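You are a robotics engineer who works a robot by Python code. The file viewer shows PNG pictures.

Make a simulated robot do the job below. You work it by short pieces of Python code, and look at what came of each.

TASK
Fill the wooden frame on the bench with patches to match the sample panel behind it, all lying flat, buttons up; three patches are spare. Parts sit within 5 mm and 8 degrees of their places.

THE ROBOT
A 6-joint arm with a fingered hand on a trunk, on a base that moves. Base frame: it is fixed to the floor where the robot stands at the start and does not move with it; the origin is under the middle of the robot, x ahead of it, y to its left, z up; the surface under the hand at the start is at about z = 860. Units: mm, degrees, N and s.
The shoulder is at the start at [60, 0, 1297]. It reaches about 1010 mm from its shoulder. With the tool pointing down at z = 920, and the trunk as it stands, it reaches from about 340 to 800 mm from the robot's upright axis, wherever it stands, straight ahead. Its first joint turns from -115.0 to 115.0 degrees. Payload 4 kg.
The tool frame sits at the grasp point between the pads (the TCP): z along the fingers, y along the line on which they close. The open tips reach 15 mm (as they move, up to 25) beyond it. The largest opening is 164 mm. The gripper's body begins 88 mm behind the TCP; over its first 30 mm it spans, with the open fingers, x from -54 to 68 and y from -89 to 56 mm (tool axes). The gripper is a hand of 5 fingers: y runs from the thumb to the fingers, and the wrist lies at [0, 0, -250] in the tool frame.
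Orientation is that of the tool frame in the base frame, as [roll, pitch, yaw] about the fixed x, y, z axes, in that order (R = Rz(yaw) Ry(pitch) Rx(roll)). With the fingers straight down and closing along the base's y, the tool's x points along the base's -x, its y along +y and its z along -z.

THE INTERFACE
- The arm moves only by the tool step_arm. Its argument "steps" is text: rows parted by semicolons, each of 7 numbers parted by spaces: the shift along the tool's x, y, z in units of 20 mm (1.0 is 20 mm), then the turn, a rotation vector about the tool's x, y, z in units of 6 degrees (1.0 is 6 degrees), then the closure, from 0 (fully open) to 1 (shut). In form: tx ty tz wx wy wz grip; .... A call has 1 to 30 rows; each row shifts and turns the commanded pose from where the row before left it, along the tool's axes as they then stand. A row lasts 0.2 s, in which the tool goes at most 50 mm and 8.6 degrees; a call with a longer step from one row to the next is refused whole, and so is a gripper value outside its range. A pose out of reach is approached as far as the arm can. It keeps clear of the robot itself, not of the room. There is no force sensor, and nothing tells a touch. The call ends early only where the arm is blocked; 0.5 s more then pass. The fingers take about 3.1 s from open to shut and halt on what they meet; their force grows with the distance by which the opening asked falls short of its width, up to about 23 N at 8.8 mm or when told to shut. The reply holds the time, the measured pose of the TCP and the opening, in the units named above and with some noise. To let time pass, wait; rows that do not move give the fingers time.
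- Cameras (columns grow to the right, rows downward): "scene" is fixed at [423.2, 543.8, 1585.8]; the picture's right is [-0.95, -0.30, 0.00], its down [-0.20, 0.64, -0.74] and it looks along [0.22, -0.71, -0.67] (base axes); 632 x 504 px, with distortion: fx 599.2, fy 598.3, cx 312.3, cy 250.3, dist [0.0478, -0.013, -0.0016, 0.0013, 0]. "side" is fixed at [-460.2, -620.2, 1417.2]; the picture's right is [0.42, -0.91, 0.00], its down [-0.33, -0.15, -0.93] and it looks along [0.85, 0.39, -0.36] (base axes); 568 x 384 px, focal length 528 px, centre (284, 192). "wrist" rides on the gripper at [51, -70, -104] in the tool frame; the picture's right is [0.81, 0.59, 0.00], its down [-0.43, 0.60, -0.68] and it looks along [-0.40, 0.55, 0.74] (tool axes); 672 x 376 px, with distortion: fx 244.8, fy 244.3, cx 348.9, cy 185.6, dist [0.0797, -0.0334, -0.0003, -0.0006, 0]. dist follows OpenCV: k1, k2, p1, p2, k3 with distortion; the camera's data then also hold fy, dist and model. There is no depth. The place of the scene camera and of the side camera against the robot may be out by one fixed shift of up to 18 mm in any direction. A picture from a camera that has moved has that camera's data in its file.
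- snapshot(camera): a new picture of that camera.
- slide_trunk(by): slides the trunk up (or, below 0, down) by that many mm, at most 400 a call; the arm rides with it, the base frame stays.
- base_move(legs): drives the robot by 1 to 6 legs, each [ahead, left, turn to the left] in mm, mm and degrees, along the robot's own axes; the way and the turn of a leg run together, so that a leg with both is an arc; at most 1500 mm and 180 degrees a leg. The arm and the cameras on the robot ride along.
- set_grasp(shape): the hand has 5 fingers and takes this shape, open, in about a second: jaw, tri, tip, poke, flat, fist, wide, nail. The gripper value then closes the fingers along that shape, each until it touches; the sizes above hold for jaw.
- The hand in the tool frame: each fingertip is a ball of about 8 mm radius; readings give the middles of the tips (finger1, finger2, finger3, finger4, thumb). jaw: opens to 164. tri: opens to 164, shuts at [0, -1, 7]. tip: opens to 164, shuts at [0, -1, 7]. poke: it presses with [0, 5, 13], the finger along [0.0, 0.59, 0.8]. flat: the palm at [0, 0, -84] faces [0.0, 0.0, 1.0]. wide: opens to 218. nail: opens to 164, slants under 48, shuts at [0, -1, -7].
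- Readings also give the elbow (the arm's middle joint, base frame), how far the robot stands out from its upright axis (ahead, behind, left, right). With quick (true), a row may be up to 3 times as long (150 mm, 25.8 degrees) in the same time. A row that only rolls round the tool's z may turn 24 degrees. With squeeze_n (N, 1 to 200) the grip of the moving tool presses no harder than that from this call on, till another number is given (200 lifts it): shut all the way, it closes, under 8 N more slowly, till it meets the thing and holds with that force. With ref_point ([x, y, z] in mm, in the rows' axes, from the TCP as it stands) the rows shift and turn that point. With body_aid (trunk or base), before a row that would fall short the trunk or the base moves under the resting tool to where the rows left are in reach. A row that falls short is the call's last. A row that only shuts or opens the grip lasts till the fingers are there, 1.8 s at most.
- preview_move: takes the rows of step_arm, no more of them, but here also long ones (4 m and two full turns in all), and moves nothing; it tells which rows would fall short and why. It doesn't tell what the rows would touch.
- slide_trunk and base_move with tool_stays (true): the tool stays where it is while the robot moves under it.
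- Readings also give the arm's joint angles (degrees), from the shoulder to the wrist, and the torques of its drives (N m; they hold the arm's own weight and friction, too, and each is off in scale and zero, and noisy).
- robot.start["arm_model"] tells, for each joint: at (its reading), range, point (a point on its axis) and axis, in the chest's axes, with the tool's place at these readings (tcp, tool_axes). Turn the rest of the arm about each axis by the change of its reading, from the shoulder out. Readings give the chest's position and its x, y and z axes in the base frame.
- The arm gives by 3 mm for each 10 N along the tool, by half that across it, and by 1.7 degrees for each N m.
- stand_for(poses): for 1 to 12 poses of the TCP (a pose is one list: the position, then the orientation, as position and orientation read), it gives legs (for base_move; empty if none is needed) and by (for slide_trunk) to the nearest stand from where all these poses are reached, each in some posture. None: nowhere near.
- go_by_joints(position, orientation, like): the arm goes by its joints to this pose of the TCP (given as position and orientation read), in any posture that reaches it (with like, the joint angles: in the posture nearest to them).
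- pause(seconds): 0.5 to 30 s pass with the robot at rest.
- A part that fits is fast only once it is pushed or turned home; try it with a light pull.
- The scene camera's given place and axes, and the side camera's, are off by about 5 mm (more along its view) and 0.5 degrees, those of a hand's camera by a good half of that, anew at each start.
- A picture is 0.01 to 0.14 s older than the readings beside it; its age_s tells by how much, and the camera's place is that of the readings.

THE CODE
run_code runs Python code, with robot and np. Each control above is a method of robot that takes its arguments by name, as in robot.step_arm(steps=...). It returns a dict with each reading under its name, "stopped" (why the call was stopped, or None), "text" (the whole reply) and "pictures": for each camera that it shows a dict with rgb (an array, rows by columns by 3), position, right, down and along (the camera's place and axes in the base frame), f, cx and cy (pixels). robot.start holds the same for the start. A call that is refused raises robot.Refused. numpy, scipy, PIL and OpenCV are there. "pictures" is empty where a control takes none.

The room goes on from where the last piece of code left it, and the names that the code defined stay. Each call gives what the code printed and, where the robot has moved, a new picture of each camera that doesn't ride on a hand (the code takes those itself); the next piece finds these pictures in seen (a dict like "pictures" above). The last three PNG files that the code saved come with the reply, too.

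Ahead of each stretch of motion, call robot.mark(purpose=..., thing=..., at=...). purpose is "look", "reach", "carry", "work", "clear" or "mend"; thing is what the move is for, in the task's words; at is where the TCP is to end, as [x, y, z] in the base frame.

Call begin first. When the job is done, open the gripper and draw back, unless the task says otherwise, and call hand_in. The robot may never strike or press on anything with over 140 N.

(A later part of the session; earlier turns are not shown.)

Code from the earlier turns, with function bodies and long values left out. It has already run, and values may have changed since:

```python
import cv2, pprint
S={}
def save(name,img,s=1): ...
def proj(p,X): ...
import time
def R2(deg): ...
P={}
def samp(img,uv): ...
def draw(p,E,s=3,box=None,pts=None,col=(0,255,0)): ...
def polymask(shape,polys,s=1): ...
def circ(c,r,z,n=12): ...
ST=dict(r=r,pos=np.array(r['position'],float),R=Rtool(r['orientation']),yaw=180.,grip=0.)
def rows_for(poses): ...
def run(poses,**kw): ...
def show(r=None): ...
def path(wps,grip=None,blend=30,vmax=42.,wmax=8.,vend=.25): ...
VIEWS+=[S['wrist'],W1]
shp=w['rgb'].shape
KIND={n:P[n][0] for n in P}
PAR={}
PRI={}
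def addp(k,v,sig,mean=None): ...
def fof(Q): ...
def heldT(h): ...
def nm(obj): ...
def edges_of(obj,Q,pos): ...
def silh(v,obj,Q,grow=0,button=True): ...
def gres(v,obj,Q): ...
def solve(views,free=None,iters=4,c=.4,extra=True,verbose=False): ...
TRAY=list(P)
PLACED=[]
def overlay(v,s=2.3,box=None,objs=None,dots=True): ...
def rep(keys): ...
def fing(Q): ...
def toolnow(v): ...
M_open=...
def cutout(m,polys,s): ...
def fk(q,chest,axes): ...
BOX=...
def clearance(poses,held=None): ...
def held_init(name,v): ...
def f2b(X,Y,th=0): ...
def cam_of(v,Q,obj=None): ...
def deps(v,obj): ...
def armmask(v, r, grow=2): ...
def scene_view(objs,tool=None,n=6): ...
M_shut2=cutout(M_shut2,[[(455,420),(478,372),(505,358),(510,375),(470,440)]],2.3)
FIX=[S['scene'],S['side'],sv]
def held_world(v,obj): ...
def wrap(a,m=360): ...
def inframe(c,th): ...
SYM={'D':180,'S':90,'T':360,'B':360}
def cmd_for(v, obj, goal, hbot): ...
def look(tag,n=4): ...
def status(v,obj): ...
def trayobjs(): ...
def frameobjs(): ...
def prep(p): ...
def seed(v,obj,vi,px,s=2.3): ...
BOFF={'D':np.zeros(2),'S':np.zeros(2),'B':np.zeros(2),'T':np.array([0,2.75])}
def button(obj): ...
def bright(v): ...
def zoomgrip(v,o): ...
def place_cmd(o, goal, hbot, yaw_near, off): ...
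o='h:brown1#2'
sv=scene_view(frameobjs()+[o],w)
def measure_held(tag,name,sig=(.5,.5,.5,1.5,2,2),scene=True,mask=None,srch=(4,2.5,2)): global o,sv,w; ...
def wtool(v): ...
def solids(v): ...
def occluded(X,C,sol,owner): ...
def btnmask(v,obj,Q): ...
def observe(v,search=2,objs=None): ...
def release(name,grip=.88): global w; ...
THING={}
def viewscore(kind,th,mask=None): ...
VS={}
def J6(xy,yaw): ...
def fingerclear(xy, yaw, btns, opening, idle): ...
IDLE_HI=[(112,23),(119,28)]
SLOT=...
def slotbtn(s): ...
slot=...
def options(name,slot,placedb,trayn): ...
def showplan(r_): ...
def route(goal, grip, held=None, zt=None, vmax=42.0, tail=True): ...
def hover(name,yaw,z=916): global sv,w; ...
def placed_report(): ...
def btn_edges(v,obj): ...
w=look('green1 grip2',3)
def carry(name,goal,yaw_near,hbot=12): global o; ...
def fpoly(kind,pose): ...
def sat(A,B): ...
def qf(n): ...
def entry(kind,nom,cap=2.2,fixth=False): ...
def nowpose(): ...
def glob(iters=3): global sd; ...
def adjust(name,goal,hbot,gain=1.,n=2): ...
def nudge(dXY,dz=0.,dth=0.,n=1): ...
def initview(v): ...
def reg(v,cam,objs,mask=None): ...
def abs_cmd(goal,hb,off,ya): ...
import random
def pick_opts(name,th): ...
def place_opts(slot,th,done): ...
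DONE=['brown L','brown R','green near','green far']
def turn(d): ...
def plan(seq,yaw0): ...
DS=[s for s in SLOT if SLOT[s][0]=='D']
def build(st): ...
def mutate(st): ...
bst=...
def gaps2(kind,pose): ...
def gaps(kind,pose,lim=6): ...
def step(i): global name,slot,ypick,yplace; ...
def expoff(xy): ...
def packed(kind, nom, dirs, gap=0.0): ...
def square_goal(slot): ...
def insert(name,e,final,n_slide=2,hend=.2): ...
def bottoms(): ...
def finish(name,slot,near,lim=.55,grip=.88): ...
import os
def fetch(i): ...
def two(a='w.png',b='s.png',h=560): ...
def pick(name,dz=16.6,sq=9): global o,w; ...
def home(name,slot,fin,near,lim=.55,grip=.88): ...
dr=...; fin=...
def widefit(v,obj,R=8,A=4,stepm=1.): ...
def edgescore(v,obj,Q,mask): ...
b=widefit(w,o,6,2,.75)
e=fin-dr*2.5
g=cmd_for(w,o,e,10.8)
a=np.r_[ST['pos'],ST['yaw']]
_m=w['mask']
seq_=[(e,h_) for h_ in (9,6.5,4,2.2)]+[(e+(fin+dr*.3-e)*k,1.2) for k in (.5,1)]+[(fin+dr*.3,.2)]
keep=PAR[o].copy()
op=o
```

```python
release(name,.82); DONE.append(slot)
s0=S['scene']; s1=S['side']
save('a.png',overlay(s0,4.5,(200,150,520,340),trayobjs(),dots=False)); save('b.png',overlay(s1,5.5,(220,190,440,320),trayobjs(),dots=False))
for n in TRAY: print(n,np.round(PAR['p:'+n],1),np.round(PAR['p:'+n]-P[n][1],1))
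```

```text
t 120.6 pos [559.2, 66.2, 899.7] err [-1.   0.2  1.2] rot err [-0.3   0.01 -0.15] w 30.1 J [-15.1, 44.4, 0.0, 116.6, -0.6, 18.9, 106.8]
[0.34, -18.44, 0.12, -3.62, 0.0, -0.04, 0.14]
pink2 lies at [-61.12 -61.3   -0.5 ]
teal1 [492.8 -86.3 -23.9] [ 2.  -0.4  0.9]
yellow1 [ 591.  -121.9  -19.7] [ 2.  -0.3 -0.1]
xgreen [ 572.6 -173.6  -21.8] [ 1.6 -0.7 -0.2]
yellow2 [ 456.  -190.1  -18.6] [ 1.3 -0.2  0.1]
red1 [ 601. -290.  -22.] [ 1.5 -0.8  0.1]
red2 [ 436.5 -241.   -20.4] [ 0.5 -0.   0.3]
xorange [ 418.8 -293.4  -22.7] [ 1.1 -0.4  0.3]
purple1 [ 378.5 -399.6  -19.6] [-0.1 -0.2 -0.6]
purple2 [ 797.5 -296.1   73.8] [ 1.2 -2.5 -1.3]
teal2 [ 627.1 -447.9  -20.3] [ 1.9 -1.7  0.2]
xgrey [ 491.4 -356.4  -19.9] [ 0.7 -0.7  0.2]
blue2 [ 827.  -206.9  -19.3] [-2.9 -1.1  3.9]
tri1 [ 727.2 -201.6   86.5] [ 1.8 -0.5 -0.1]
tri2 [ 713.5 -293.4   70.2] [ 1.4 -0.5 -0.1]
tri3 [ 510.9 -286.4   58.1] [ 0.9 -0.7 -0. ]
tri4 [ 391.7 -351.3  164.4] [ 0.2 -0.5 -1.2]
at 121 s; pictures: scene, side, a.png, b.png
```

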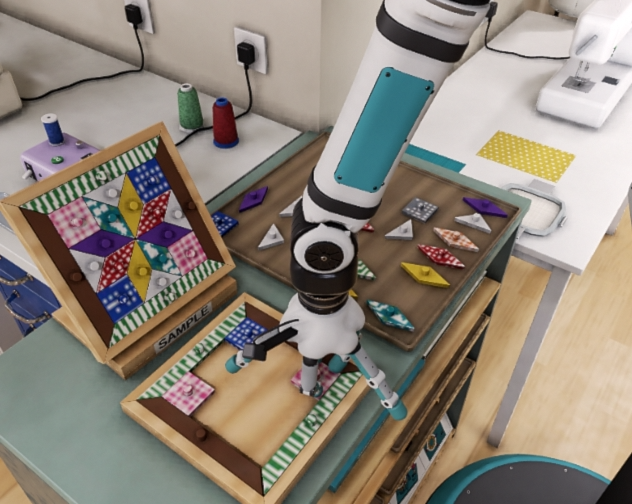

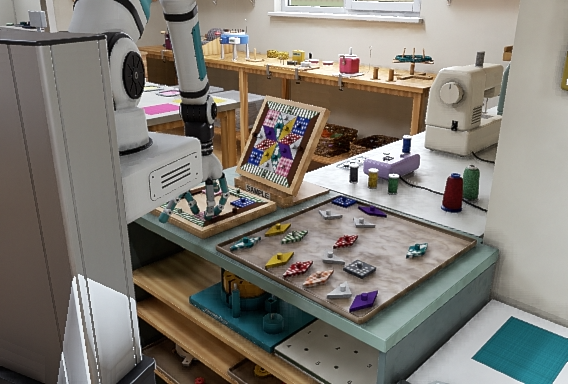

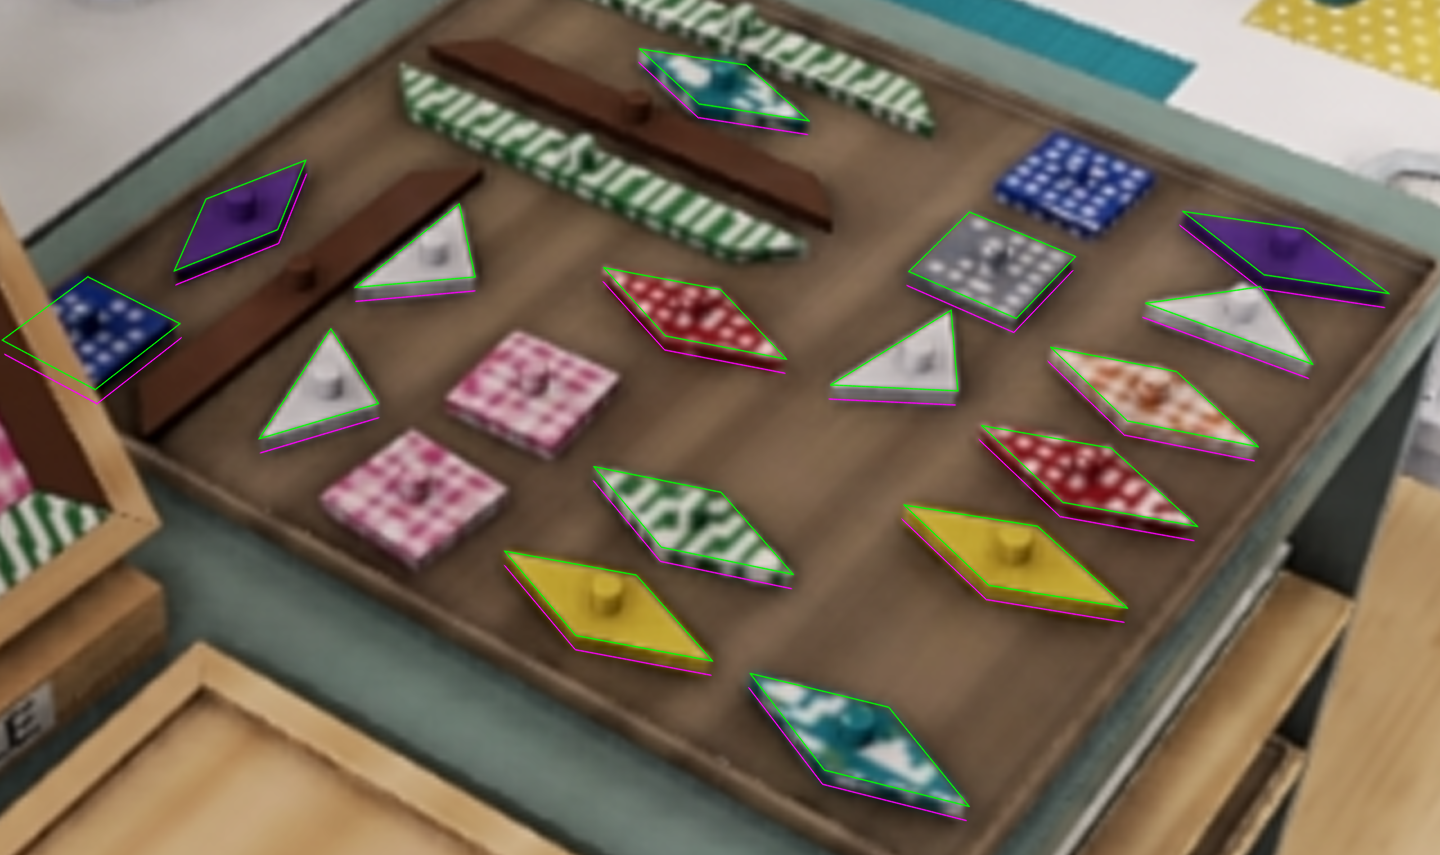

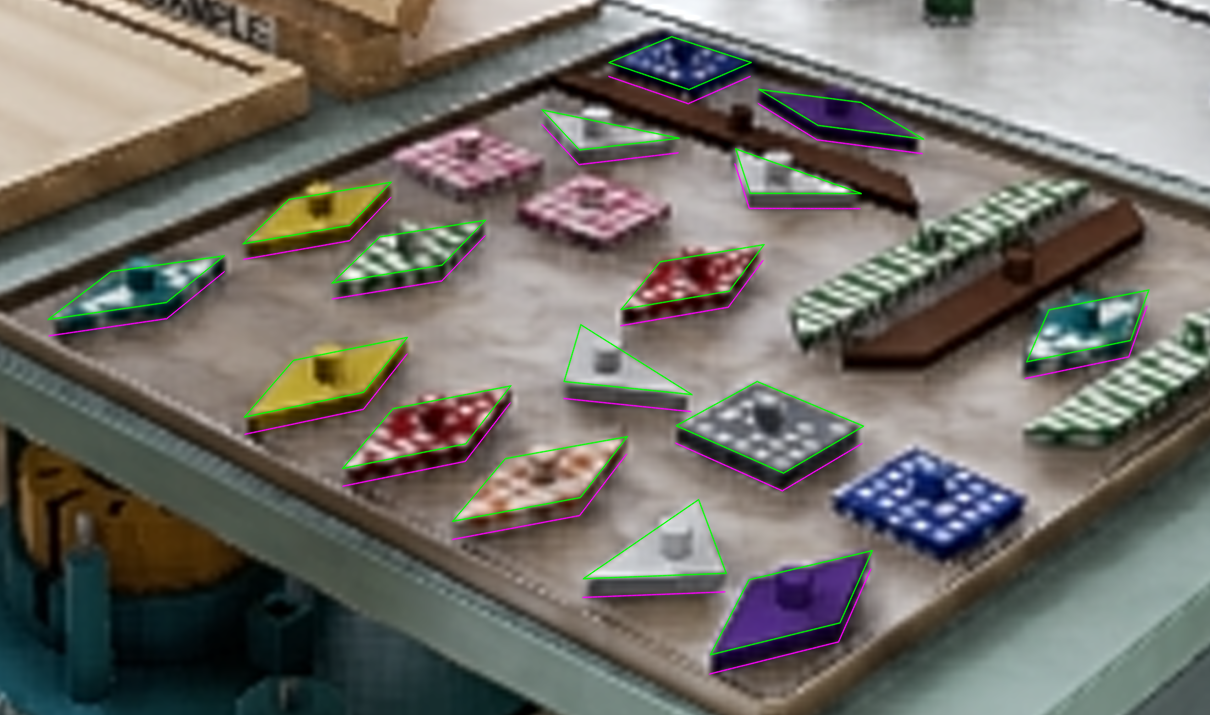

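```python
def hover(name,yaw,z=916):
    global w,sv
    b=button('p:'+name); g=np.r_[np.r_[b,z]-expoff(b),yaw]
    pl=route(g,.82,tail=False); pl[0][4]=pl[1][4]=ST['grip']
    robot.mark(purpose='reach',thing=THING[name],at=[*b,889])
    run(pl); show()
    w=look(name+' hover'); reg(w,'wrist',trayobjs()+frameobjs(),M_open)
    sv=scene_view(trayobjs()+frameobjs()); FIX.append(sv); observe(sv,2)
    for s_ in (4,2.5): observe(w,s_); solve([w],free=[w['key']],extra=False)
    k='p:'+name; old=PAR[k].copy(); bf=widefit(w,k,7,4,1.); print('wide',np.round(bf[0],1),np.round(bf[1],1))
    if np.hypot(*bf[0][1:3])>1.5 or abs(bf[0][3])>2:
        PAR[k]=old+bf[0][1:]
        for v in VIEWS+FIX:
            if v is not w and k in v['obs']: v['obs'][k]=np.zeros((0,8))
    for s_ in (2.5,2): observe(w,s_); solve(VIEWS+FIX,free=[w['key']]+trayobjs()+['q:'+n for n in PLACED],iters=2)
    print('patch moved by fit',np.round(PAR[k]-old,2),'n',len(w['obs'][k]),'tool-cmd',np.round(toolnow(w)[0]-w['cmd'][0],1))
    im=overlay(w,1.5); p=cam_of(w,PAR); bb=button(k)
    for A,B,t in circ(bb,6,PAR['ztray'][0]+10): cv2.line(im,*[tuple(np.round(proj(p,q)*1.5+.25).astype(int)) for q in(A,B)],(255,0,0),1,cv2.LINE_AA)
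    save('h.png',im)
    return np.hypot(*(PAR[k]-old)[:2])
step(3); print(clearance([[*button('p:blue2'),889,ypick]]),clearance([[*button('p:blue2'),940,ypick]]))
b=button('p:blue2'); g=np.r_[np.r_[b,916]-expoff(b),ypick]; pl=route(g,.82,tail=False); print(np.round(np.array(pl)[:,:4]).tolist(), clearance(pl))
rows,_,_=rows_for(pl+[[*g[:2],885,ypick,.82]]); print(robot.preview_move(steps='; '.join(rows))['text'])
```

```text
blue2 blue NL -13.8 -14.4
(17.6, 'box', 0, 'sphere', 2, array([ 827., -207.,  889.,  -14.])) (-4.1, 'box', 0, 'sphere', 4, array([ 827., -207.,  940.,  -14.]))
route rows 13 clear -28.0 pull (0, 0.5)
Traceback (most recent call last):
  File "code65", line 23, in <module>
    b=button('p:blue2'); g=np.r_[np.r_[b,916]-expoff(b),ypick]; pl=route(g,.82,tail=False); print(np.round(np.array(pl)[:,:4]).tolist(), clearance(pl))
                                                                   ~~~~~^^^^^^^^^^^^^^^^^^
  File "code38", line 14, in route
    assert best[0]>7
           ^^^^^^^^^
AssertionError
at 121 s; pictures: none, as the robot has not moved
```

```python
_oc={}; _pk={}; _pl={}
def pick_opts(name,th):
    if (name,th) not in _pk:
        pxy=button('p:'+name); tb=[button('p:'+n) for n in TRAY if n!=name]; out=[]
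        for m in range(-8,9):
            y=PAR['p:'+name][2]-th+m*SYM[KIND[name]]
            if abs(J6(pxy,y))<=163:
                c=clearance([[*pxy,z,y] for z in (889,915,946)])[0]; fa,fi=fingerclear(pxy,y,tb,30,IDLE_HI)
                if c>10 and fa>2 and fi>3: out.append((y,min(c/4,fa,fi)))
        _pk[name,th]=out
    return _pk[name,th]
def build(st):
    tr_,tn,d0,dd,fl=st; s=[('blue2','blue NL')]+list(zip(tn,tr_)); used={}
    for i in range(8):
        sl=DS[(d0+dd*i)%8]; c=sl.split()[0]; j=used.get(c,0); used[c]=j+1
        s.append((c+str(1+(j+fl[c])%2),sl))
    return s
def mutate(st):
    tr_,tn,d0,dd,fl=list(st[0]),list(st[1]),st[2],st[3],dict(st[4]); u=random.random(); i,j=random.sample(range(4),2)
    if u<.15: tr_[i],tr_[j]=tr_[j],tr_[i]
    elif u<.3: tn[i],tn[j]=tn[j],tn[i]
    elif u<.45: tr_[i],tr_[j]=tr_[j],tr_[i]; tn[i],tn[j]=tn[j],tn[i]
    elif u<.75: d0=random.randrange(8); dd=random.choice([1,-1])
    else: fl[random.choice(list(fl))]^=1
    return tr_,tn,d0,dd,fl
def anneal(st_,T=35):
    best=plan(build(st_),ST['yaw']); cur=best; t0=time.time()
    while time.time()-t0<T:
        s2=mutate(st_); r2=plan(build(s2),ST['yaw'])
        if r2[0]<cur[0]+30*random.expovariate(1)*(1-(time.time()-t0)/T): st_,cur=s2,r2
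        if cur[0]<best[0]: best=cur
    return best
print([(float(t),[(round(a),round(m,1)) for a,m in pick_opts('blue2',t)]) for t in VS['S'][0]])
best=anneal(bst[1:]); showplan(best); PLAN=best[2]
```

```text
[(0.0, []), (5.0, []), (10.0, []), (15.0, []), (20.0, []), (25.0, []), (30.0, []), (35.0, []), (40.0, []), (45.0, []), (50.0, []), (55.0, []), (60.0, []), (65.0, []), (70.0, []), (75.0, []), (80.0, []), (85.0, [])]
cost 1000000000
Traceback (most recent call last):
  File "code66", line 35, in <module>
    best=anneal(bst[1:]); showplan(best); PLAN=best[2]
                          ~~~~~~~~^^^^^^
  File "code37", line 21, in showplan
    for h in r_[2]: print([x if isinstance(x,str) else float(x) for x in h])
             ~~^^^
IndexError: tuple index out of range
at 121 s; pictures: none, as the robot has not moved
```

```python
b=button('p:blue2')
for y in range(-60,245,15):
    print(y,[clearance([[*b,z,y]])[0:5:2] for z in (889,915,930,946)])
wv=[v for v in VIEWS if v['tag']=='base'][0]
def boxedges(j):
    c,A,hs=BOX[j]; E=[]
    for k in range(3):
        for s1 in(-1,1):
            for s2 in(-1,1):
                a=np.zeros(3); a[(k+1)%3]=s1; a[(k+2)%3]=s2; b_=a.copy(); a[k]=-1; b_[k]=1; E.append((c+(a*hs)@A,c+(b_*hs)@A,'far'))
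    return E
E=boxedges(0)
save('a.png',np.hstack([draw(cam_of(wv,PAR),E,4,(230,170,370,350)),draw(cam_of(S['side'],PAR),E,6,(225,85,345,205))]))
```

```text
-60 [(3.4, 2, 18), (-3.1, 0, 16), (-10.0, 0, 16), (-14.0, 0, 17)]
-45 [(-11.0, 2, 18), (-14.0, 0, 18), (-14.0, 0, 18), (-14.0, 0, 18)]
-30 [(10.0, 2, 18), (11.4, 0, 18), (11.0, 0, 2), (9.8, 0, 2)]
-15 [(17.6, 0, 2), (8.0, 0, 4), (1.4, 0, 4), (-5.1, 0, 4)]
0 [(4.6, 0, 4), (-7.6, 0, 4), (-13.9, 0, 4), (-18.5, 0, 4)]
15 [(-10.3, 0, 4), (-19.9, 0, 4), (-20.6, 0, 4), (-24.0, 0, 3)]
30 [(-17.4, 0, 4), (-27.7, 0, 3), (-28.0, 0, 3), (-28.0, 0, 3)]
45 [(-25.8, 0, 3), (-26.0, 0, 3), (-25.8, 0, 3), (-18.7, 0, 3)]
60 [(-11.5, 0, 3), (-9.5, 0, 3), (-5.0, 0, 3), (1.2, 0, 3)]
75 [(7.5, 0, 3), (6.2, 0, 9), (-0.7, 0, 10), (-8.7, 0, 10)]
90 [(-6.5, 2, 12), (-10.1, 0, 12), (-14.0, 0, 11), (-14.0, 0, 11)]
105 [(-5.4, 2, 12), (-4.3, 0, 12), (-4.4, 0, 12), (-3.0, 0, 12)]
120 [(17.6, 0, 2), (12.9, 0, 2), (11.0, 0, 2), (9.8, 0, 2)]
135 [(17.6, 0, 2), (12.9, 0, 2), (11.0, 0, 2), (9.8, 0, 2)]
150 [(17.6, 0, 2), (12.9, 0, 2), (11.0, 0, 2), (9.8, 0, 2)]
165 [(17.6, 0, 2), (12.9, 0, 2), (11.0, 0, 2), (9.8, 0, 2)]
180 [(17.6, 0, 2), (12.9, 0, 2), (11.0, 0, 2), (9.8, 0, 2)]
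195 [(17.6, 0, 2), (12.9, 0, 2), (11.0, 0, 2), (9.8, 0, 2)]
210 [(17.6, 0, 2), (12.9, 0, 2), (11.0, 0, 2), (9.8, 0, 2)]
225 [(17.6, 0, 2), (12.9, 0, 2), (11.0, 0, 2), (9.8, 0, 2)]
240 [(17.6, 0, 2), (12.9, 0, 2), (11.0, 0, 2), (9.8, 0, 2)]
at 121 s; pictures: a.png
```

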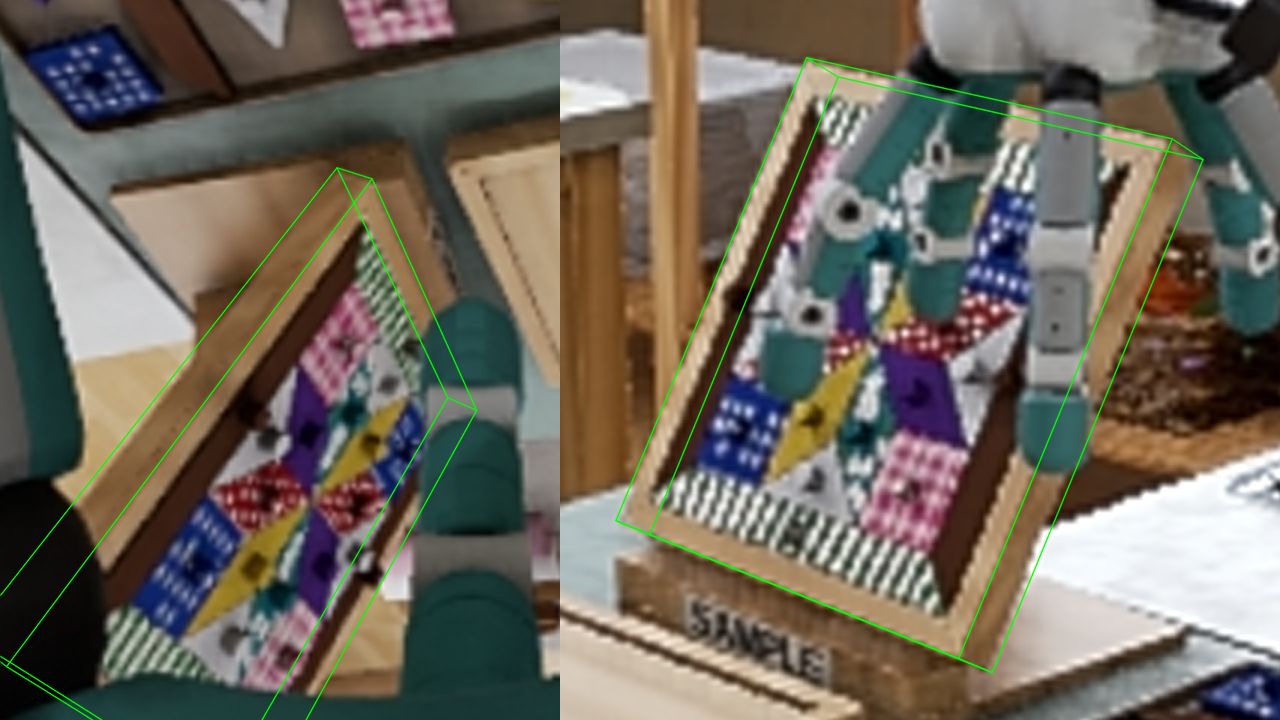

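```python
_oc={}; _pk={}
def pick_opts(name,th):
    if (name,th) not in _pk:
        pxy=button('p:'+name); tb=[button('p:'+n) for n in TRAY if n!=name]; out=[]
        for m in range(-8,9):
            y=PAR['p:'+name][2]-th+m*SYM[KIND[name]]
            if abs(J6(pxy,y))<=163 and not(name=='blue2' and not 135<y<225):
                c=clearance([[*pxy,z,y] for z in (889,915,946)])[0]; fa,fi=fingerclear(pxy,y,tb,30,IDLE_HI)
                if c>9 and fa>2 and fi>3: out.append((y,min(c/3,fa,fi)))
        _pk[name,th]=out
    return _pk[name,th]
best=anneal(bst[1:]); showplan(best); PLAN=best[2]
step(0); b=button('p:blue2'); g=np.r_[np.r_[b,916]-expoff(b),ypick]; pl=route(g,.82,tail=False); print(np.round(np.array(pl)[:,:4]).astype(int).tolist(), clearance(pl))
rows,_,_=rows_for(pl+[[*g[:2],885,ypick,.82]]); print(robot.preview_move(steps='; '.join(rows[:30]))['text'])
```

```text
cost 2207
['blue2', 'blue NL', 25.0, 1.5, 135.7, 135.6, 3.3]
['tri2', 'tri F', 0.0, 1.1, 70.2, 70.6, 0.2]
['tri1', 'tri L', 120.0, 1.5, -33.5, 40.6, 5.8]
['tri4', 'tri N', 120.0, 1.5, 44.4, 130.6, 5.8]
['tri3', 'tri R', 230.0, 1.1, 188.1, 110.6, 4.2]
['yellow2', 'yellow 157', 0.0, 1.2, 161.4, 138.1, 4.1]
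['red1', 'red 112', 35.0, 1.1, 123.0, 58.1, 3.9]
['purple1', 'purple 67', 35.0, 1.1, 125.4, 193.1, 2.5]
['teal1', 'teal 22', 95.0, 1.8, 241.1, 268.1, 3.9]
['yellow1', 'yellow 337', 100.0, 1.9, 240.3, 218.1, 2.5]
['red2', 'red 292', 35.0, 1.1, 124.6, 238.1, 3.9]
['purple2', 'purple 247', 90.0, 1.8, 163.8, 138.1, 5.6]
['teal2', 'teal 202', 35.0, 1.1, 124.7, 148.1, 3.0]
blue2 blue NL 135.7 135.6
route rows 22 clear 3.8 pull (150, 0.75)
Traceback (most recent call last):
  File "code68", line 14, in <module>
    step(0); b=button('p:blue2'); g=np.r_[np.r_[b,916]-expoff(b),ypick]; pl=route(g,.82,tail=False); print(np.round(np.array(pl)[:,:4]).astype(int).tolist(), clearance(pl))
                                                                            ~~~~~^^^^^^^^^^^^^^^^^^
  File "code38", line 14, in route
    assert best[0]>7
           ^^^^^^^^^
AssertionError
at 121 s; pictures: none, as the robot has not moved
```

```python
_route=route
def route(goal,grip,held=None,zt=None,vmax=42.,tail=True):
    p0=ST['pos']; y0=ST['yaw']; g=np.array(goal,float); far=lambda q:q[0]>780 and q[1]<-150
    if not(far(g) or far(p0)): return _route(goal,grip,held,zt,vmax,tail)
    zt=zt or (946 if held is not None else 936); best=None
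    for v1 in [(740,-255),(720,-250),(740,-280),(700,-270)]:
        for v2 in [(620,-130),(590,-110),(560,-100)]:
            for f1,f2 in [(0,.35),(0,.5),(.1,.45),(.2,.55)]:
                ya,yb=(g[3],y0) if far(g) else (y0,g[3]); m=[[*v1,zt+4,ya+(yb-ya)*f1],[*v2,zt+6,ya+(yb-ya)*f2]]
                if far(g): m=m[::-1]
                pl=path([[*p0[:2],zt-4,y0]]+m+[[*g[:2],zt,g[3]],[*g[:2],g[2]+(5 if tail else 0),g[3]]],grip=grip,blend=22,vmax=vmax)
                c=clearance(pl,held)[0]; sc_=min(c,22)-len(pl)*.4
                if best is None or sc_>best[0]: best=(sc_,c,pl,v1,v2)
    pl=best[2]; print('route rows',len(pl),'clear',best[1],best[3:]); assert best[1]>8
    if tail: pl=pl+[[*g[:2],g[2]+2,g[3],grip],[*g,grip]]
    return pl
pl=route(g,.82,tail=False); print(np.round(np.array(pl)[:,:4]).astype(int).tolist(), clearance(pl))
rows,_,_=rows_for(pl+[[*g[:2],885,ypick,.82]]); pv=robot.preview_move(steps='; '.join(rows[:30])); print(pv['text'])
```

```text
route rows 21 clear 13.2 ((740, -280), (620, -130))
[[560, 66, 909, -1], [562, 59, 927, 1], [569, 38, 933, 8], [576, 13, 935, 16], [584, -12, 936, 23], [592, -37, 937, 31], [599, -61, 939, 39], [607, -86, 940, 47], [614, -111, 941, 55], [627, -136, 942, 62], [644, -160, 942, 70], [664, -184, 941, 78], [683, -209, 941, 86], [702, -233, 941, 93], [722, -257, 940, 101], [743, -269, 940, 109], [767, -257, 939, 117], [793, -237, 938, 124], [814, -220, 934, 131], [828, -209, 924, 135], [829, -207, 914, 136]] (13.2, 'box', 0, 'sphere', 2, array([ 828., -208.,  919.,  135.]))
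every row is in reach
fingertips at the last pose, as now bent (base frame): [[723.0, -156.0, 898.0], [830.0, -183.0, 882.0], [849.0, -204.0, 881.0], [882.0, -312.0, 898.0], [811.0, -225.0, 881.0]]
at 121 s; pictures: scene, side
```

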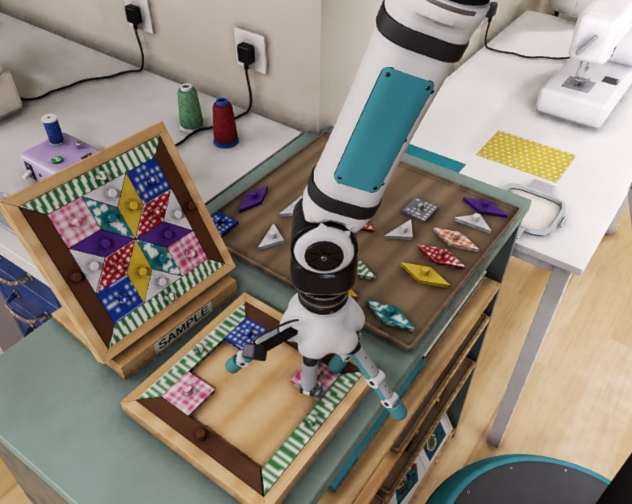

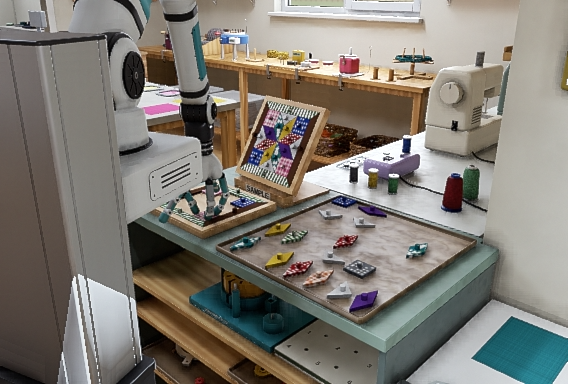

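```python
mv=hover(name,ypick); print(np.round(qf('pink2'),2), ST['r']['joint torques'])
```

```text
route rows 21 clear 13.2 ((740, -280), (620, -130))
t 125.2 pos [826.5, -207.2, 916.3] err [-2.8  0.2  1.9] rot err [-0.    0.14  0.1 ] w 29.1 J [12.8, 74.3, 0.0, 48.5, 0.1, 57.1, -58.6]
wide [ 8.  3. -1.  2.] [ 7.8  4.  -1.   4. ]
patch moved by fit [ 3.32 -1.53  1.87] n 25 tool-cmd [-4.5 -0.2  2.1]
[-61.09 -61.38  -0.3 ] [0.66, -27.07, -0.01, -8.32, 0.09, -0.07, 0.19]
at 125 s; pictures: scene, side, h.png
```

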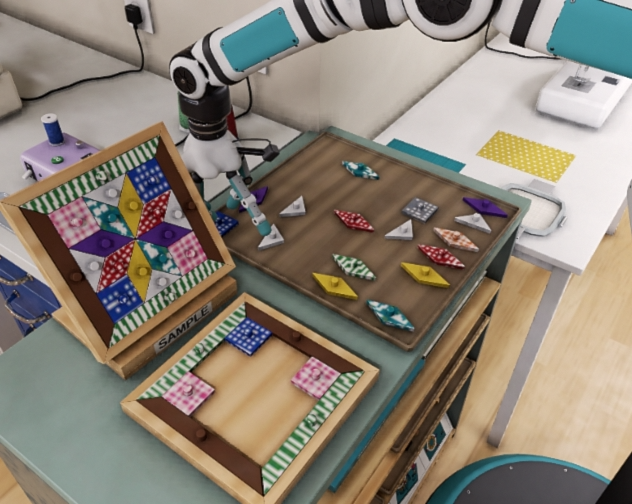

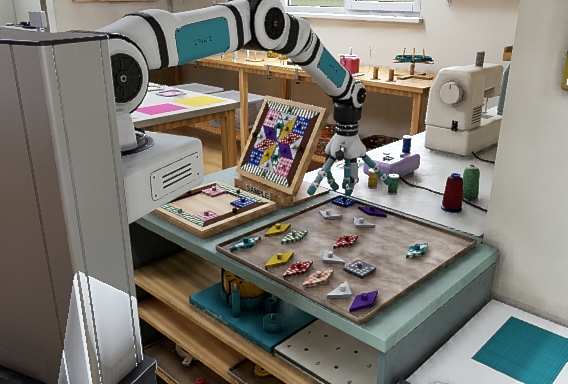

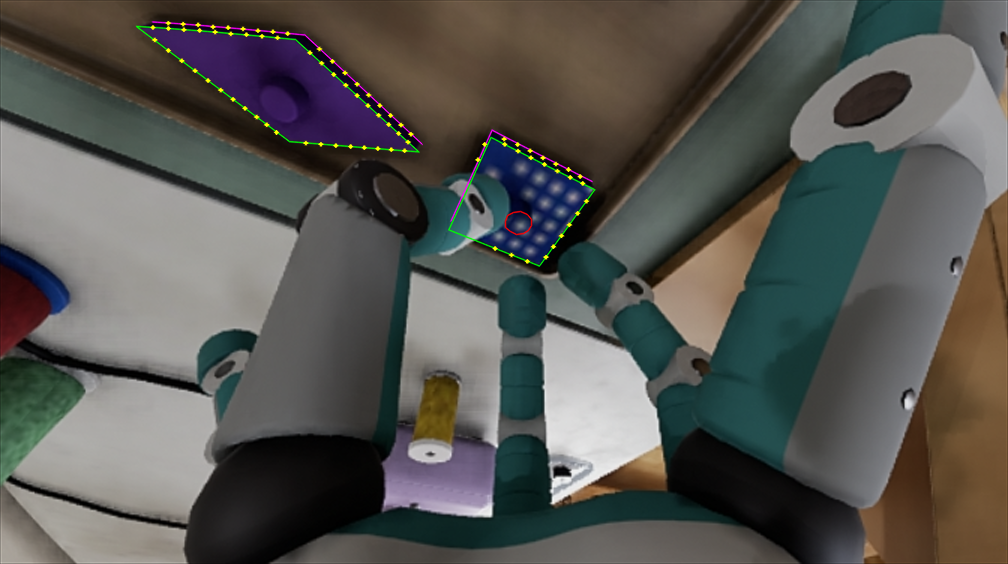

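```python
pick(name); os.replace('w.png','g.png')
def grip_ok():
    h=PAR[o]; bb=R2(h[3])@BOFF[KIND[name]]; c=h[:2]+[bb[0],-bb[1]]
    ok=4.5<ST['r']['width']<11.5 and np.hypot(*c)<2.6 and h[2]<18.4
    if not ok: print('check the grip',c)
    return ok
if grip_ok():
    fin,dr=square_goal(slot); print(fin)
    carry(name,fin-dr*2.5,yplace,hbot=11.5); print(gaps('S',nowpose())); two()
```

```text
t 127.8 pos [833.0, -209.3, 891.0] err [-1.7 -1.1  4.2] rot err [ 0.14 -0.28  0.  ] w 6.2 J [12.9, 79.4, 0.0, 42.6, 0.2, 57.8, -58.6]
[0.61, -25.44, -0.15, -7.29, -0.04, -0.01, 0.13] [[113.2, -36.6, -10.5], [8.5, 10.7, 7.4], [-5.3, 6.5, 9.2], [-112.5, -37.7, -11.4], [-0.1, -13.4, 6.4]]
tool-cmd [-2.9 -1.1  4.5] held [   1.78   -0.56   18.84 -153.13    0.      0.  ]
held fit [   2.42   -1.08   18.96 -153.35   -0.02   -0.04]
check the grip [ 2.41973385 -1.08462271]
at 128 s; pictures: scene, side, g.png
```

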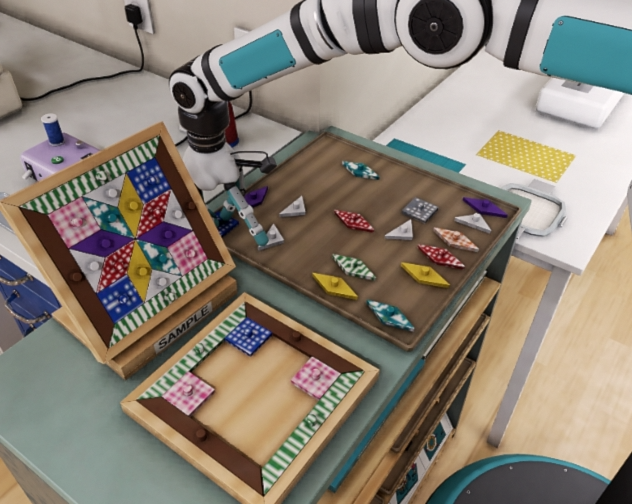

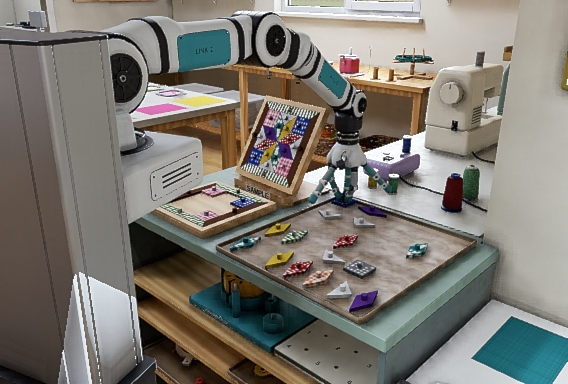

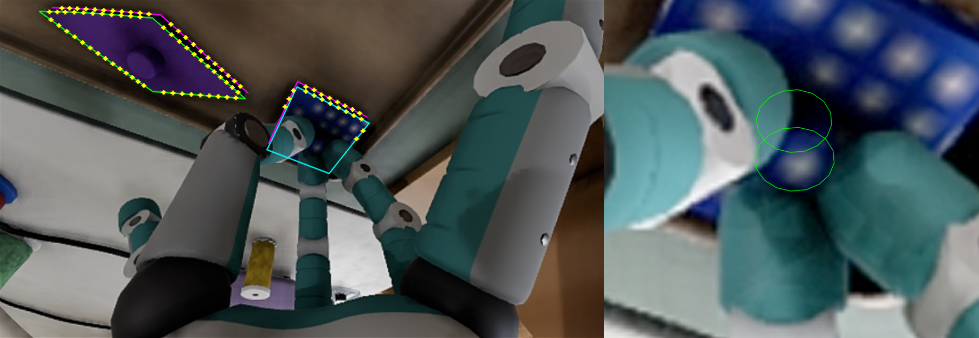

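```python
def liftcheck():
    global w,o
    robot.mark(purpose='carry',thing=THING[name],at=[*f2b(*SLOT[slot][1])[:2],899])
    p0=ST['pos'].copy(); run([[p0[0],p0[1],p0[2]+dz,ST['yaw'],1.] for dz in (3,9,17,24)]); print(ST['r']['width'],ST['r']['fingertips'])
    op=o; o=op+'#l'; addp(o,PAR[op],[1,1,.5,2,2,2])
    w=look(name+' lifted'); reg(w,'wrist',trayobjs()+[o],M_shut2)
    for s_ in (4,2.5,2): observe(w,s_); solve([w],free=[w['key'],o],extra=False)
    print(np.round(PAR[o],2),len(w['obs'][o]))
    save('g.png',np.hstack([overlay(w,.9)[:338],cv2.resize(zoomgrip(w,o),(375,338))]))
liftcheck()
```

```text
6.3 [[90.2, -29.2, 4.8], [8.5, 10.7, 7.4], [-5.9, 7.4, 5.8], [-95.9, -31.5, 2.0], [0.5, -10.6, 6.8]]
[   1.99    0.33   18.72 -153.17    0.12    0.6 ] 16
at 130 s; pictures: scene, side, g.png
```

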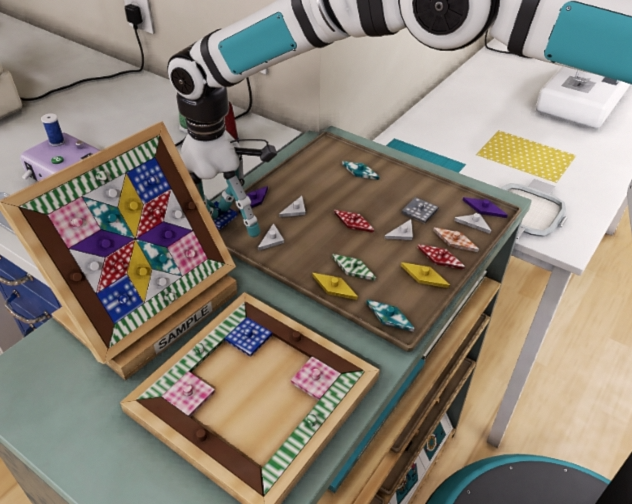

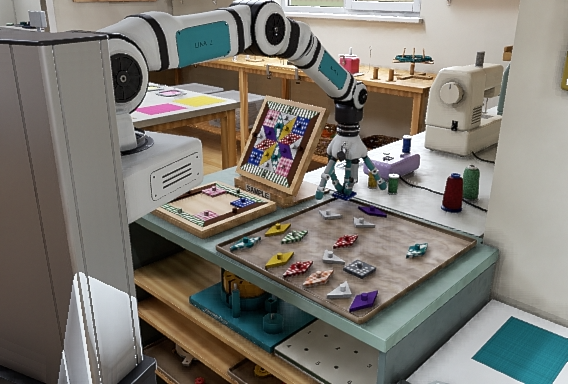

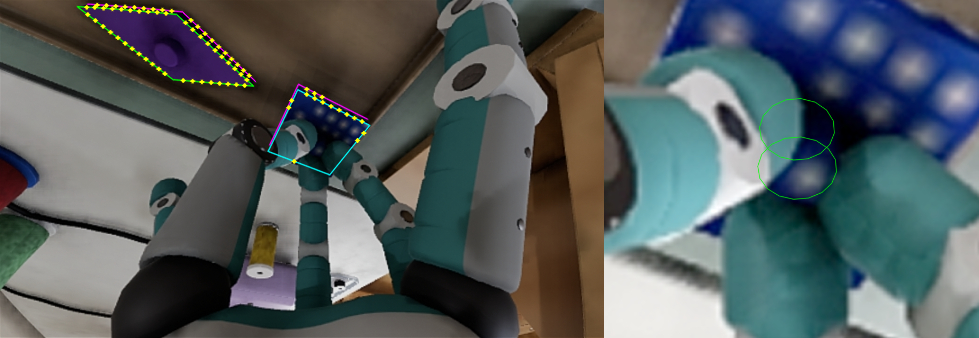

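```python
fin,dr=square_goal(slot); print(fin)
carry(name,fin-dr*2.5,yplace,hbot=11.5); print(gaps('S',nowpose())); two()
```

```text
[-61.71080747  61.36752006   0.        ]
route rows 19 clear 12.3 ((740, -255), (620, -130))
t 135.1 pos [610.4, 178.0, 914.4] err [-0.9  1.3  3.4] rot err [-0.07 -0.07  0.08] w 5.3 J [-25.3, 49.4, 0.0, 100.7, 0.0, 29.8, -18.7]
[[90.2, -29.2, 4.8], [8.5, 10.7, 7.4], [-6.5, 8.4, 7.5], [-95.9, -31.5, 2.0], [0.5, -10.6, 6.8]]
h:blue2#3 in frame [-60.13  60.79   3.51] corner bottoms over floor [13.4 12.8 13.5 14. ] tool-cmd [-2.5  0.4  3.4] campose-cmd [-2.1 -0.8  4.3] read-cmd [-0.9  1.3  3.4]
[-0.49  1.08 -0.93  0.08 -0.06 -0.  ] [   2.42    0.81   18.62 -149.84    0.47   -0.82]
{'brown2': -0.89, 'green1': 0.1}
at 135 s; pictures: scene, side, v.png
```

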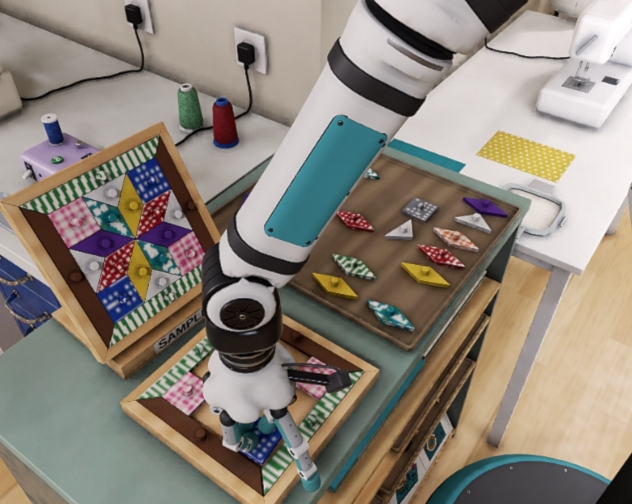

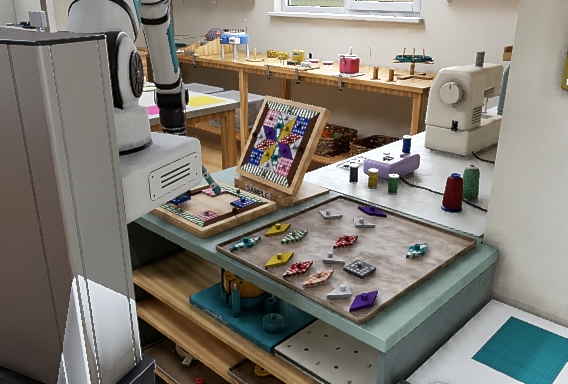

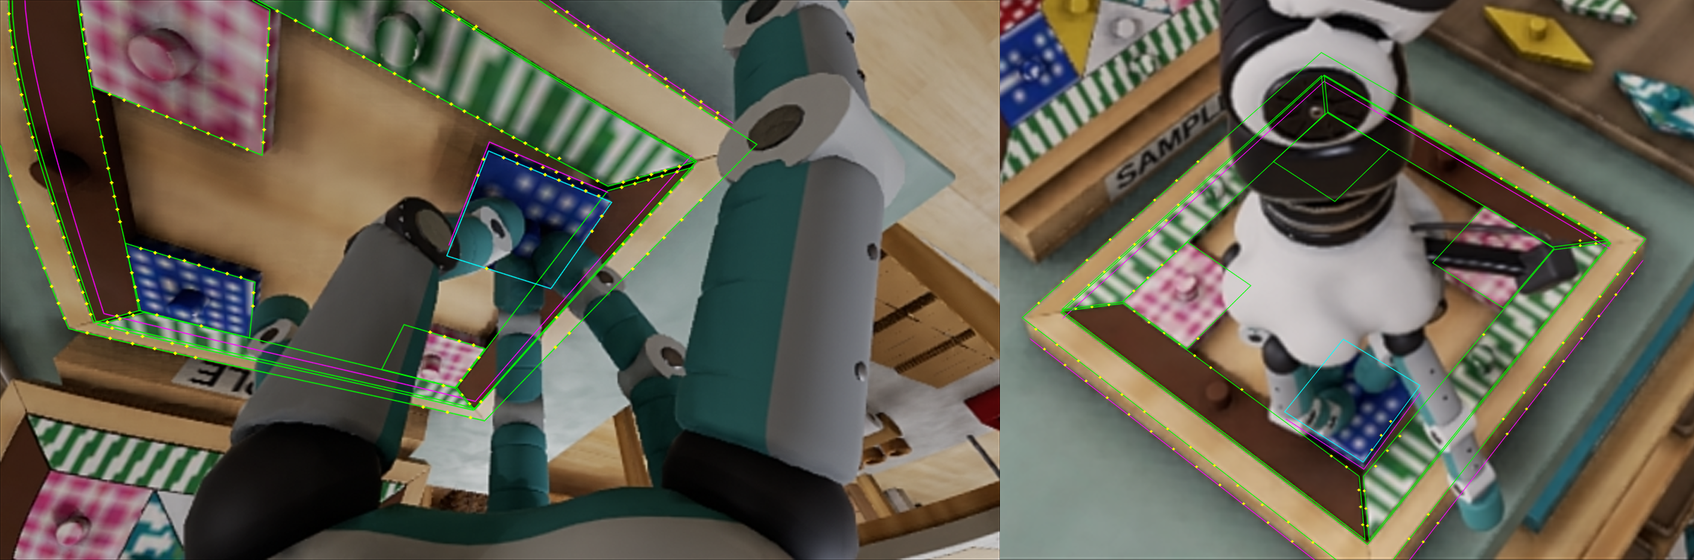

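```python
g=cmd_for(w,o,fin-dr*2.7,11.5); run([[*(np.r_[ST['pos'],ST['yaw']]*.5+g*.5),1.]])
insert(name,fin-dr*2.7,fin+dr*.5)
os.remove('w.png'); save('a.png',np.hstack([overlay(w,4,(280,80,440,230)),overlay(sv,8,(215,405,290,480))]))
```

```text
t 137.3 pos [608.9, 177.8, 901.0] err [-0.7 -0.6  3.3] rot err [-0.16 -0.27 -0.  ] w 6.0 J [-25.6, 51.0, 0.0, 100.3, -0.4, 28.3, -14.5]
[-0.91, -20.41, -0.06, -5.08, 0.21, -0.07, 0.12] 6.0
h:blue2#4 in frame [-62.02  61.72   0.  ] corner bottoms over floor [ 0.4 -0.2  0.   0.6] tool-cmd [-2.6  0.2  3.4] campose-cmd [-2.3 -0.5  2.7] read-cmd [-0.7 -0.6  3.3]
[-0.39  0.69  0.58  0.   -0.09 -0.02] [   2.37    0.93   18.58 -149.86    0.16   -0.44]
{'brown2': -0.35, 'green1': -0.31}
at 137 s; pictures: scene, side, a.png
```

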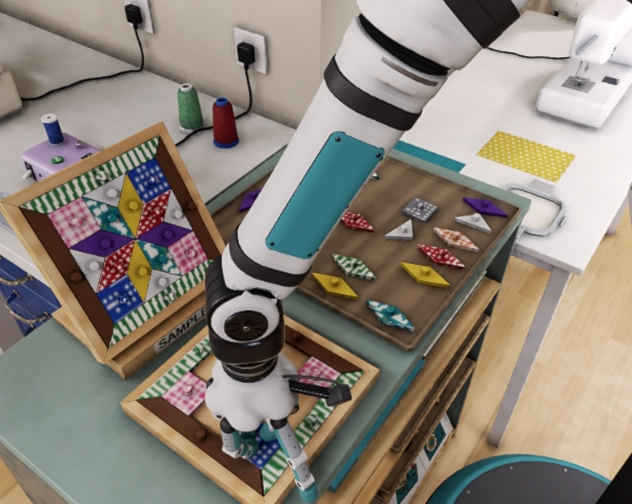

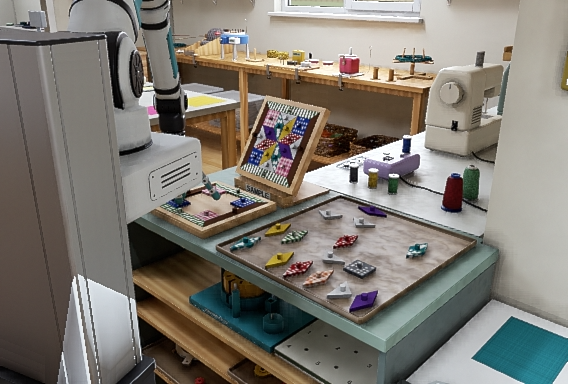

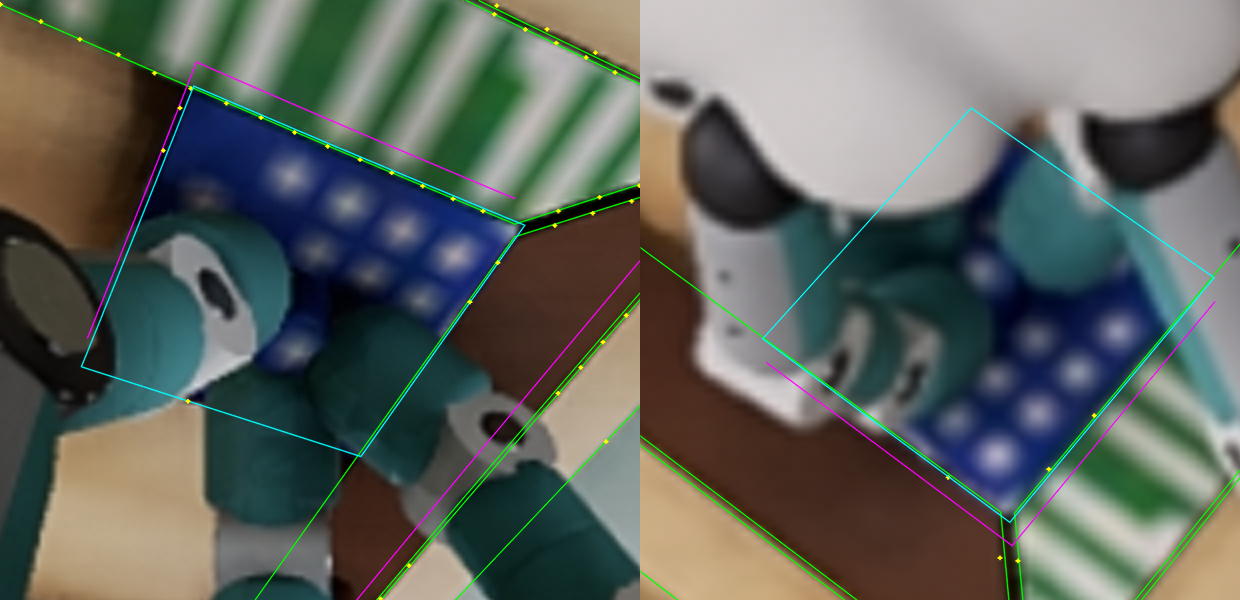

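```python
release(name,.86); DONE.append(slot)
def hover(name,yaw,z=909):
    global w,sv
    b=button('p:'+name); g=np.r_[np.r_[b,z]-expoff(b)-[0,0,.8],yaw]
    pl=route(g,.82,tail=True); pl[0][4]=pl[1][4]=ST['grip']
    robot.mark(purpose='reach',thing=THING[name],at=[*b,889])
    run(pl); show()
    w=look(name+' hover'); reg(w,'wrist',trayobjs()+frameobjs(),M_open)
    sv=scene_view(trayobjs()+frameobjs()); FIX.append(sv); observe(sv,2)
    for s_ in (4,2.5): observe(w,s_); solve([w],free=[w['key']],extra=False)
    k='p:'+name; old=PAR[k].copy(); bf=widefit(w,k,6,2,1.); print('wide',np.round(bf[0],1),np.round(bf[1],1))
    if np.hypot(*bf[0][1:3])>1.5:
        PAR[k]=old+bf[0][1:]
        for v in VIEWS+FIX:
            if v is not w and k in v['obs']: v['obs'][k]=np.zeros((0,8))
    for s_ in (2.5,2): observe(w,s_); solve(VIEWS+FIX,free=[w['key']]+trayobjs()+['q:'+n for n in PLACED],iters=2)
    print('patch moved by fit',np.round(PAR[k]-old,2),'n',len(w['obs'][k]),'tool-cmd',np.round(toolnow(w)[0]-w['cmd'][0],1))
    im=overlay(w,1.5); p=cam_of(w,PAR); bb=button(k)
    for A,B,t in circ(bb,6,PAR['ztray'][0]+10): cv2.line(im,*[tuple(np.round(proj(p,q)*1.5+.25).astype(int)) for q in(A,B)],(255,0,0),1,cv2.LINE_AA)
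    save('h.png',im)
    return np.hypot(*(PAR[k]-old)[:2])
def pick(name,dz=16.5,sq=9):
    global w,o
    v=w; pos,R=toolnow(v); b=button('p:'+name); off=pos-v['cmd'][0]+[0,0,.3]
    g=np.r_[b-(R@[0,-.2,0])[:2],PAR['ztray'][0]+dz]-off; y=ST['yaw']
    pl=path([[g[0],g[1],g[2]+13,y],[*g,y]],blend=5,vmax=8,vend=.3)
    run(pl+[[*g,y,ST['grip']]]+[[*g,y,1.]]*4,squeeze_n=sq)
    if ST['r']['width']>10.5: print('width',ST['r']['width']); run([[*g,y,1.]]*2)
    show(); print(ST['r']['joint torques'],ST['r']['fingertips'])
    w=look(name+' grip',3); reg(w,'wrist',trayobjs(),M_shut2)
    for s_ in (4,2.5): observe(w,s_); solve([w],free=[w['key']],extra=False)
    w['objs'].remove('p:'+name); w['obs'].pop('p:'+name,None); observe(w,2); 
    if sum(len(x) for x in w['obs'].values())>25: solve([w],free=[w['key']],extra=False)
    h=held_init(name,w); print('tool-cmd',np.round(toolnow(w)[0]-w['cmd'][0],1),'held',np.round(h,2))
    bb=R2(h[3])@BOFF[KIND[name]]; bb=np.array([bb[0],-bb[1]])
    m=h.copy(); m[:2]=.7*h[:2]+.3*(np.array([.3,0])-bb)
    o='h:'+name; addp(o,m,[.8,.8,.4,3,.4,.4]); TRAY.remove(name); w['objs'].append(o)
    for s_ in (4,2.5): observe(w,s_,[o]); solve([w],free=[o],extra=False)
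    print('held fit',np.round(PAR[o],2))
    save('g.png',np.hstack([overlay(w,.9)[:338],cv2.resize(zoomgrip(w,o),(375,338))]))
def fetch(i):
    step(i); mv=hover(name,ypick); print('last placed',PLACED[-1],np.round(qf(PLACED[-1]),2))
    if len(w['obs']['p:'+name])<10 or mv>1.5: print('check the hover'); return False
    pick(name); os.remove('h.png')
    return grip_ok()
def tri_goal(slot):
    X,Y,th=SLOT[slot][1]; d=np.round(np.array([X,Y])/np.hypot(X,Y)); t=np.array([-d[1],d[0]])
    strip={'tri F':'green2','tri N':'green1','tri L':'brown2','tri R':'brown1'}[slot]
    sq=[n for n in PLACED if KIND[n]=='S' and qf(n)[:2]@d>0]; c=np.mean([qf(n)[:2]@t for n in sq])
    return packed('T',(*(np.array([X,Y])+t*c*.7),th),[(d,[strip])]),np.r_[d,0],strip
if fetch(1):
    glob(2); placed_report()
    fin,dr,strip=tri_goal(slot); print(fin)
    carry(name,fin-dr*2.5,yplace,hbot=12); print(gaps('T',nowpose())); two()
```

```text
t 139.0 pos [608.7, 178.3, 900.6] err [-0.9 -0.1  2.9] rot err [-0.16 -0.27 -0.  ] w 23.0 J [-25.6, 51.1, 0.0, 100.3, -0.4, 28.3, -14.6]
[0.18, -21.13, -0.01, -5.03, 0.06, 0.01, 0.1]
blue2 lies at [-62.31  61.57   0.  ]
tri2 tri F 70.2 70.6
route rows 16 clear 41.2 pull (0, 0.5)
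t 143.6 pos [710.3, -293.6, 908.7] err [-2.8 -0.2  2.1] rot err [ 0.19 -0.07  0.  ] w 28.9 J [22.8, 61.0, 0.0, 76.9, 0.2, 42.0, -3.2]
wide [8.3 0.  0.  0. ] [ 7.2 -1.  -1.   2. ]
patch moved by fit [-0.01 -0.01  0.  ] n 23 tool-cmd [-3.2  0.9  1.9]
last placed blue2 [-62.33  61.28  -0.02]
width 13.2
t 147.4 pos [712.8, -293.9, 889.6] err [-1.5 -0.4  2.8] rot err [ 0.19 -0.07  0.  ] w 13.1 J [22.8, 63.4, 0.0, 75.3, 0.2, 41.1, -3.2]
[0.59, -24.49, -0.09, -6.61, 0.02, -0.07, 0.14] [[89.0, -29.7, 5.6], [7.6, 9.8, 5.4], [-6.4, 8.9, 4.6], [-93.8, -31.1, 3.0], [-0.2, -12.3, 5.1]]
tool-cmd [-3.1  1.4  3.3] held [-0.57  2.59 17.56  0.03  0.    0.  ]
held fit [ 0.77  2.65 17.54  1.21 -0.07 -0.07]
check the grip [ 0.71648111 -0.09496938]
at 147 s; pictures: scene, side, g.png
```

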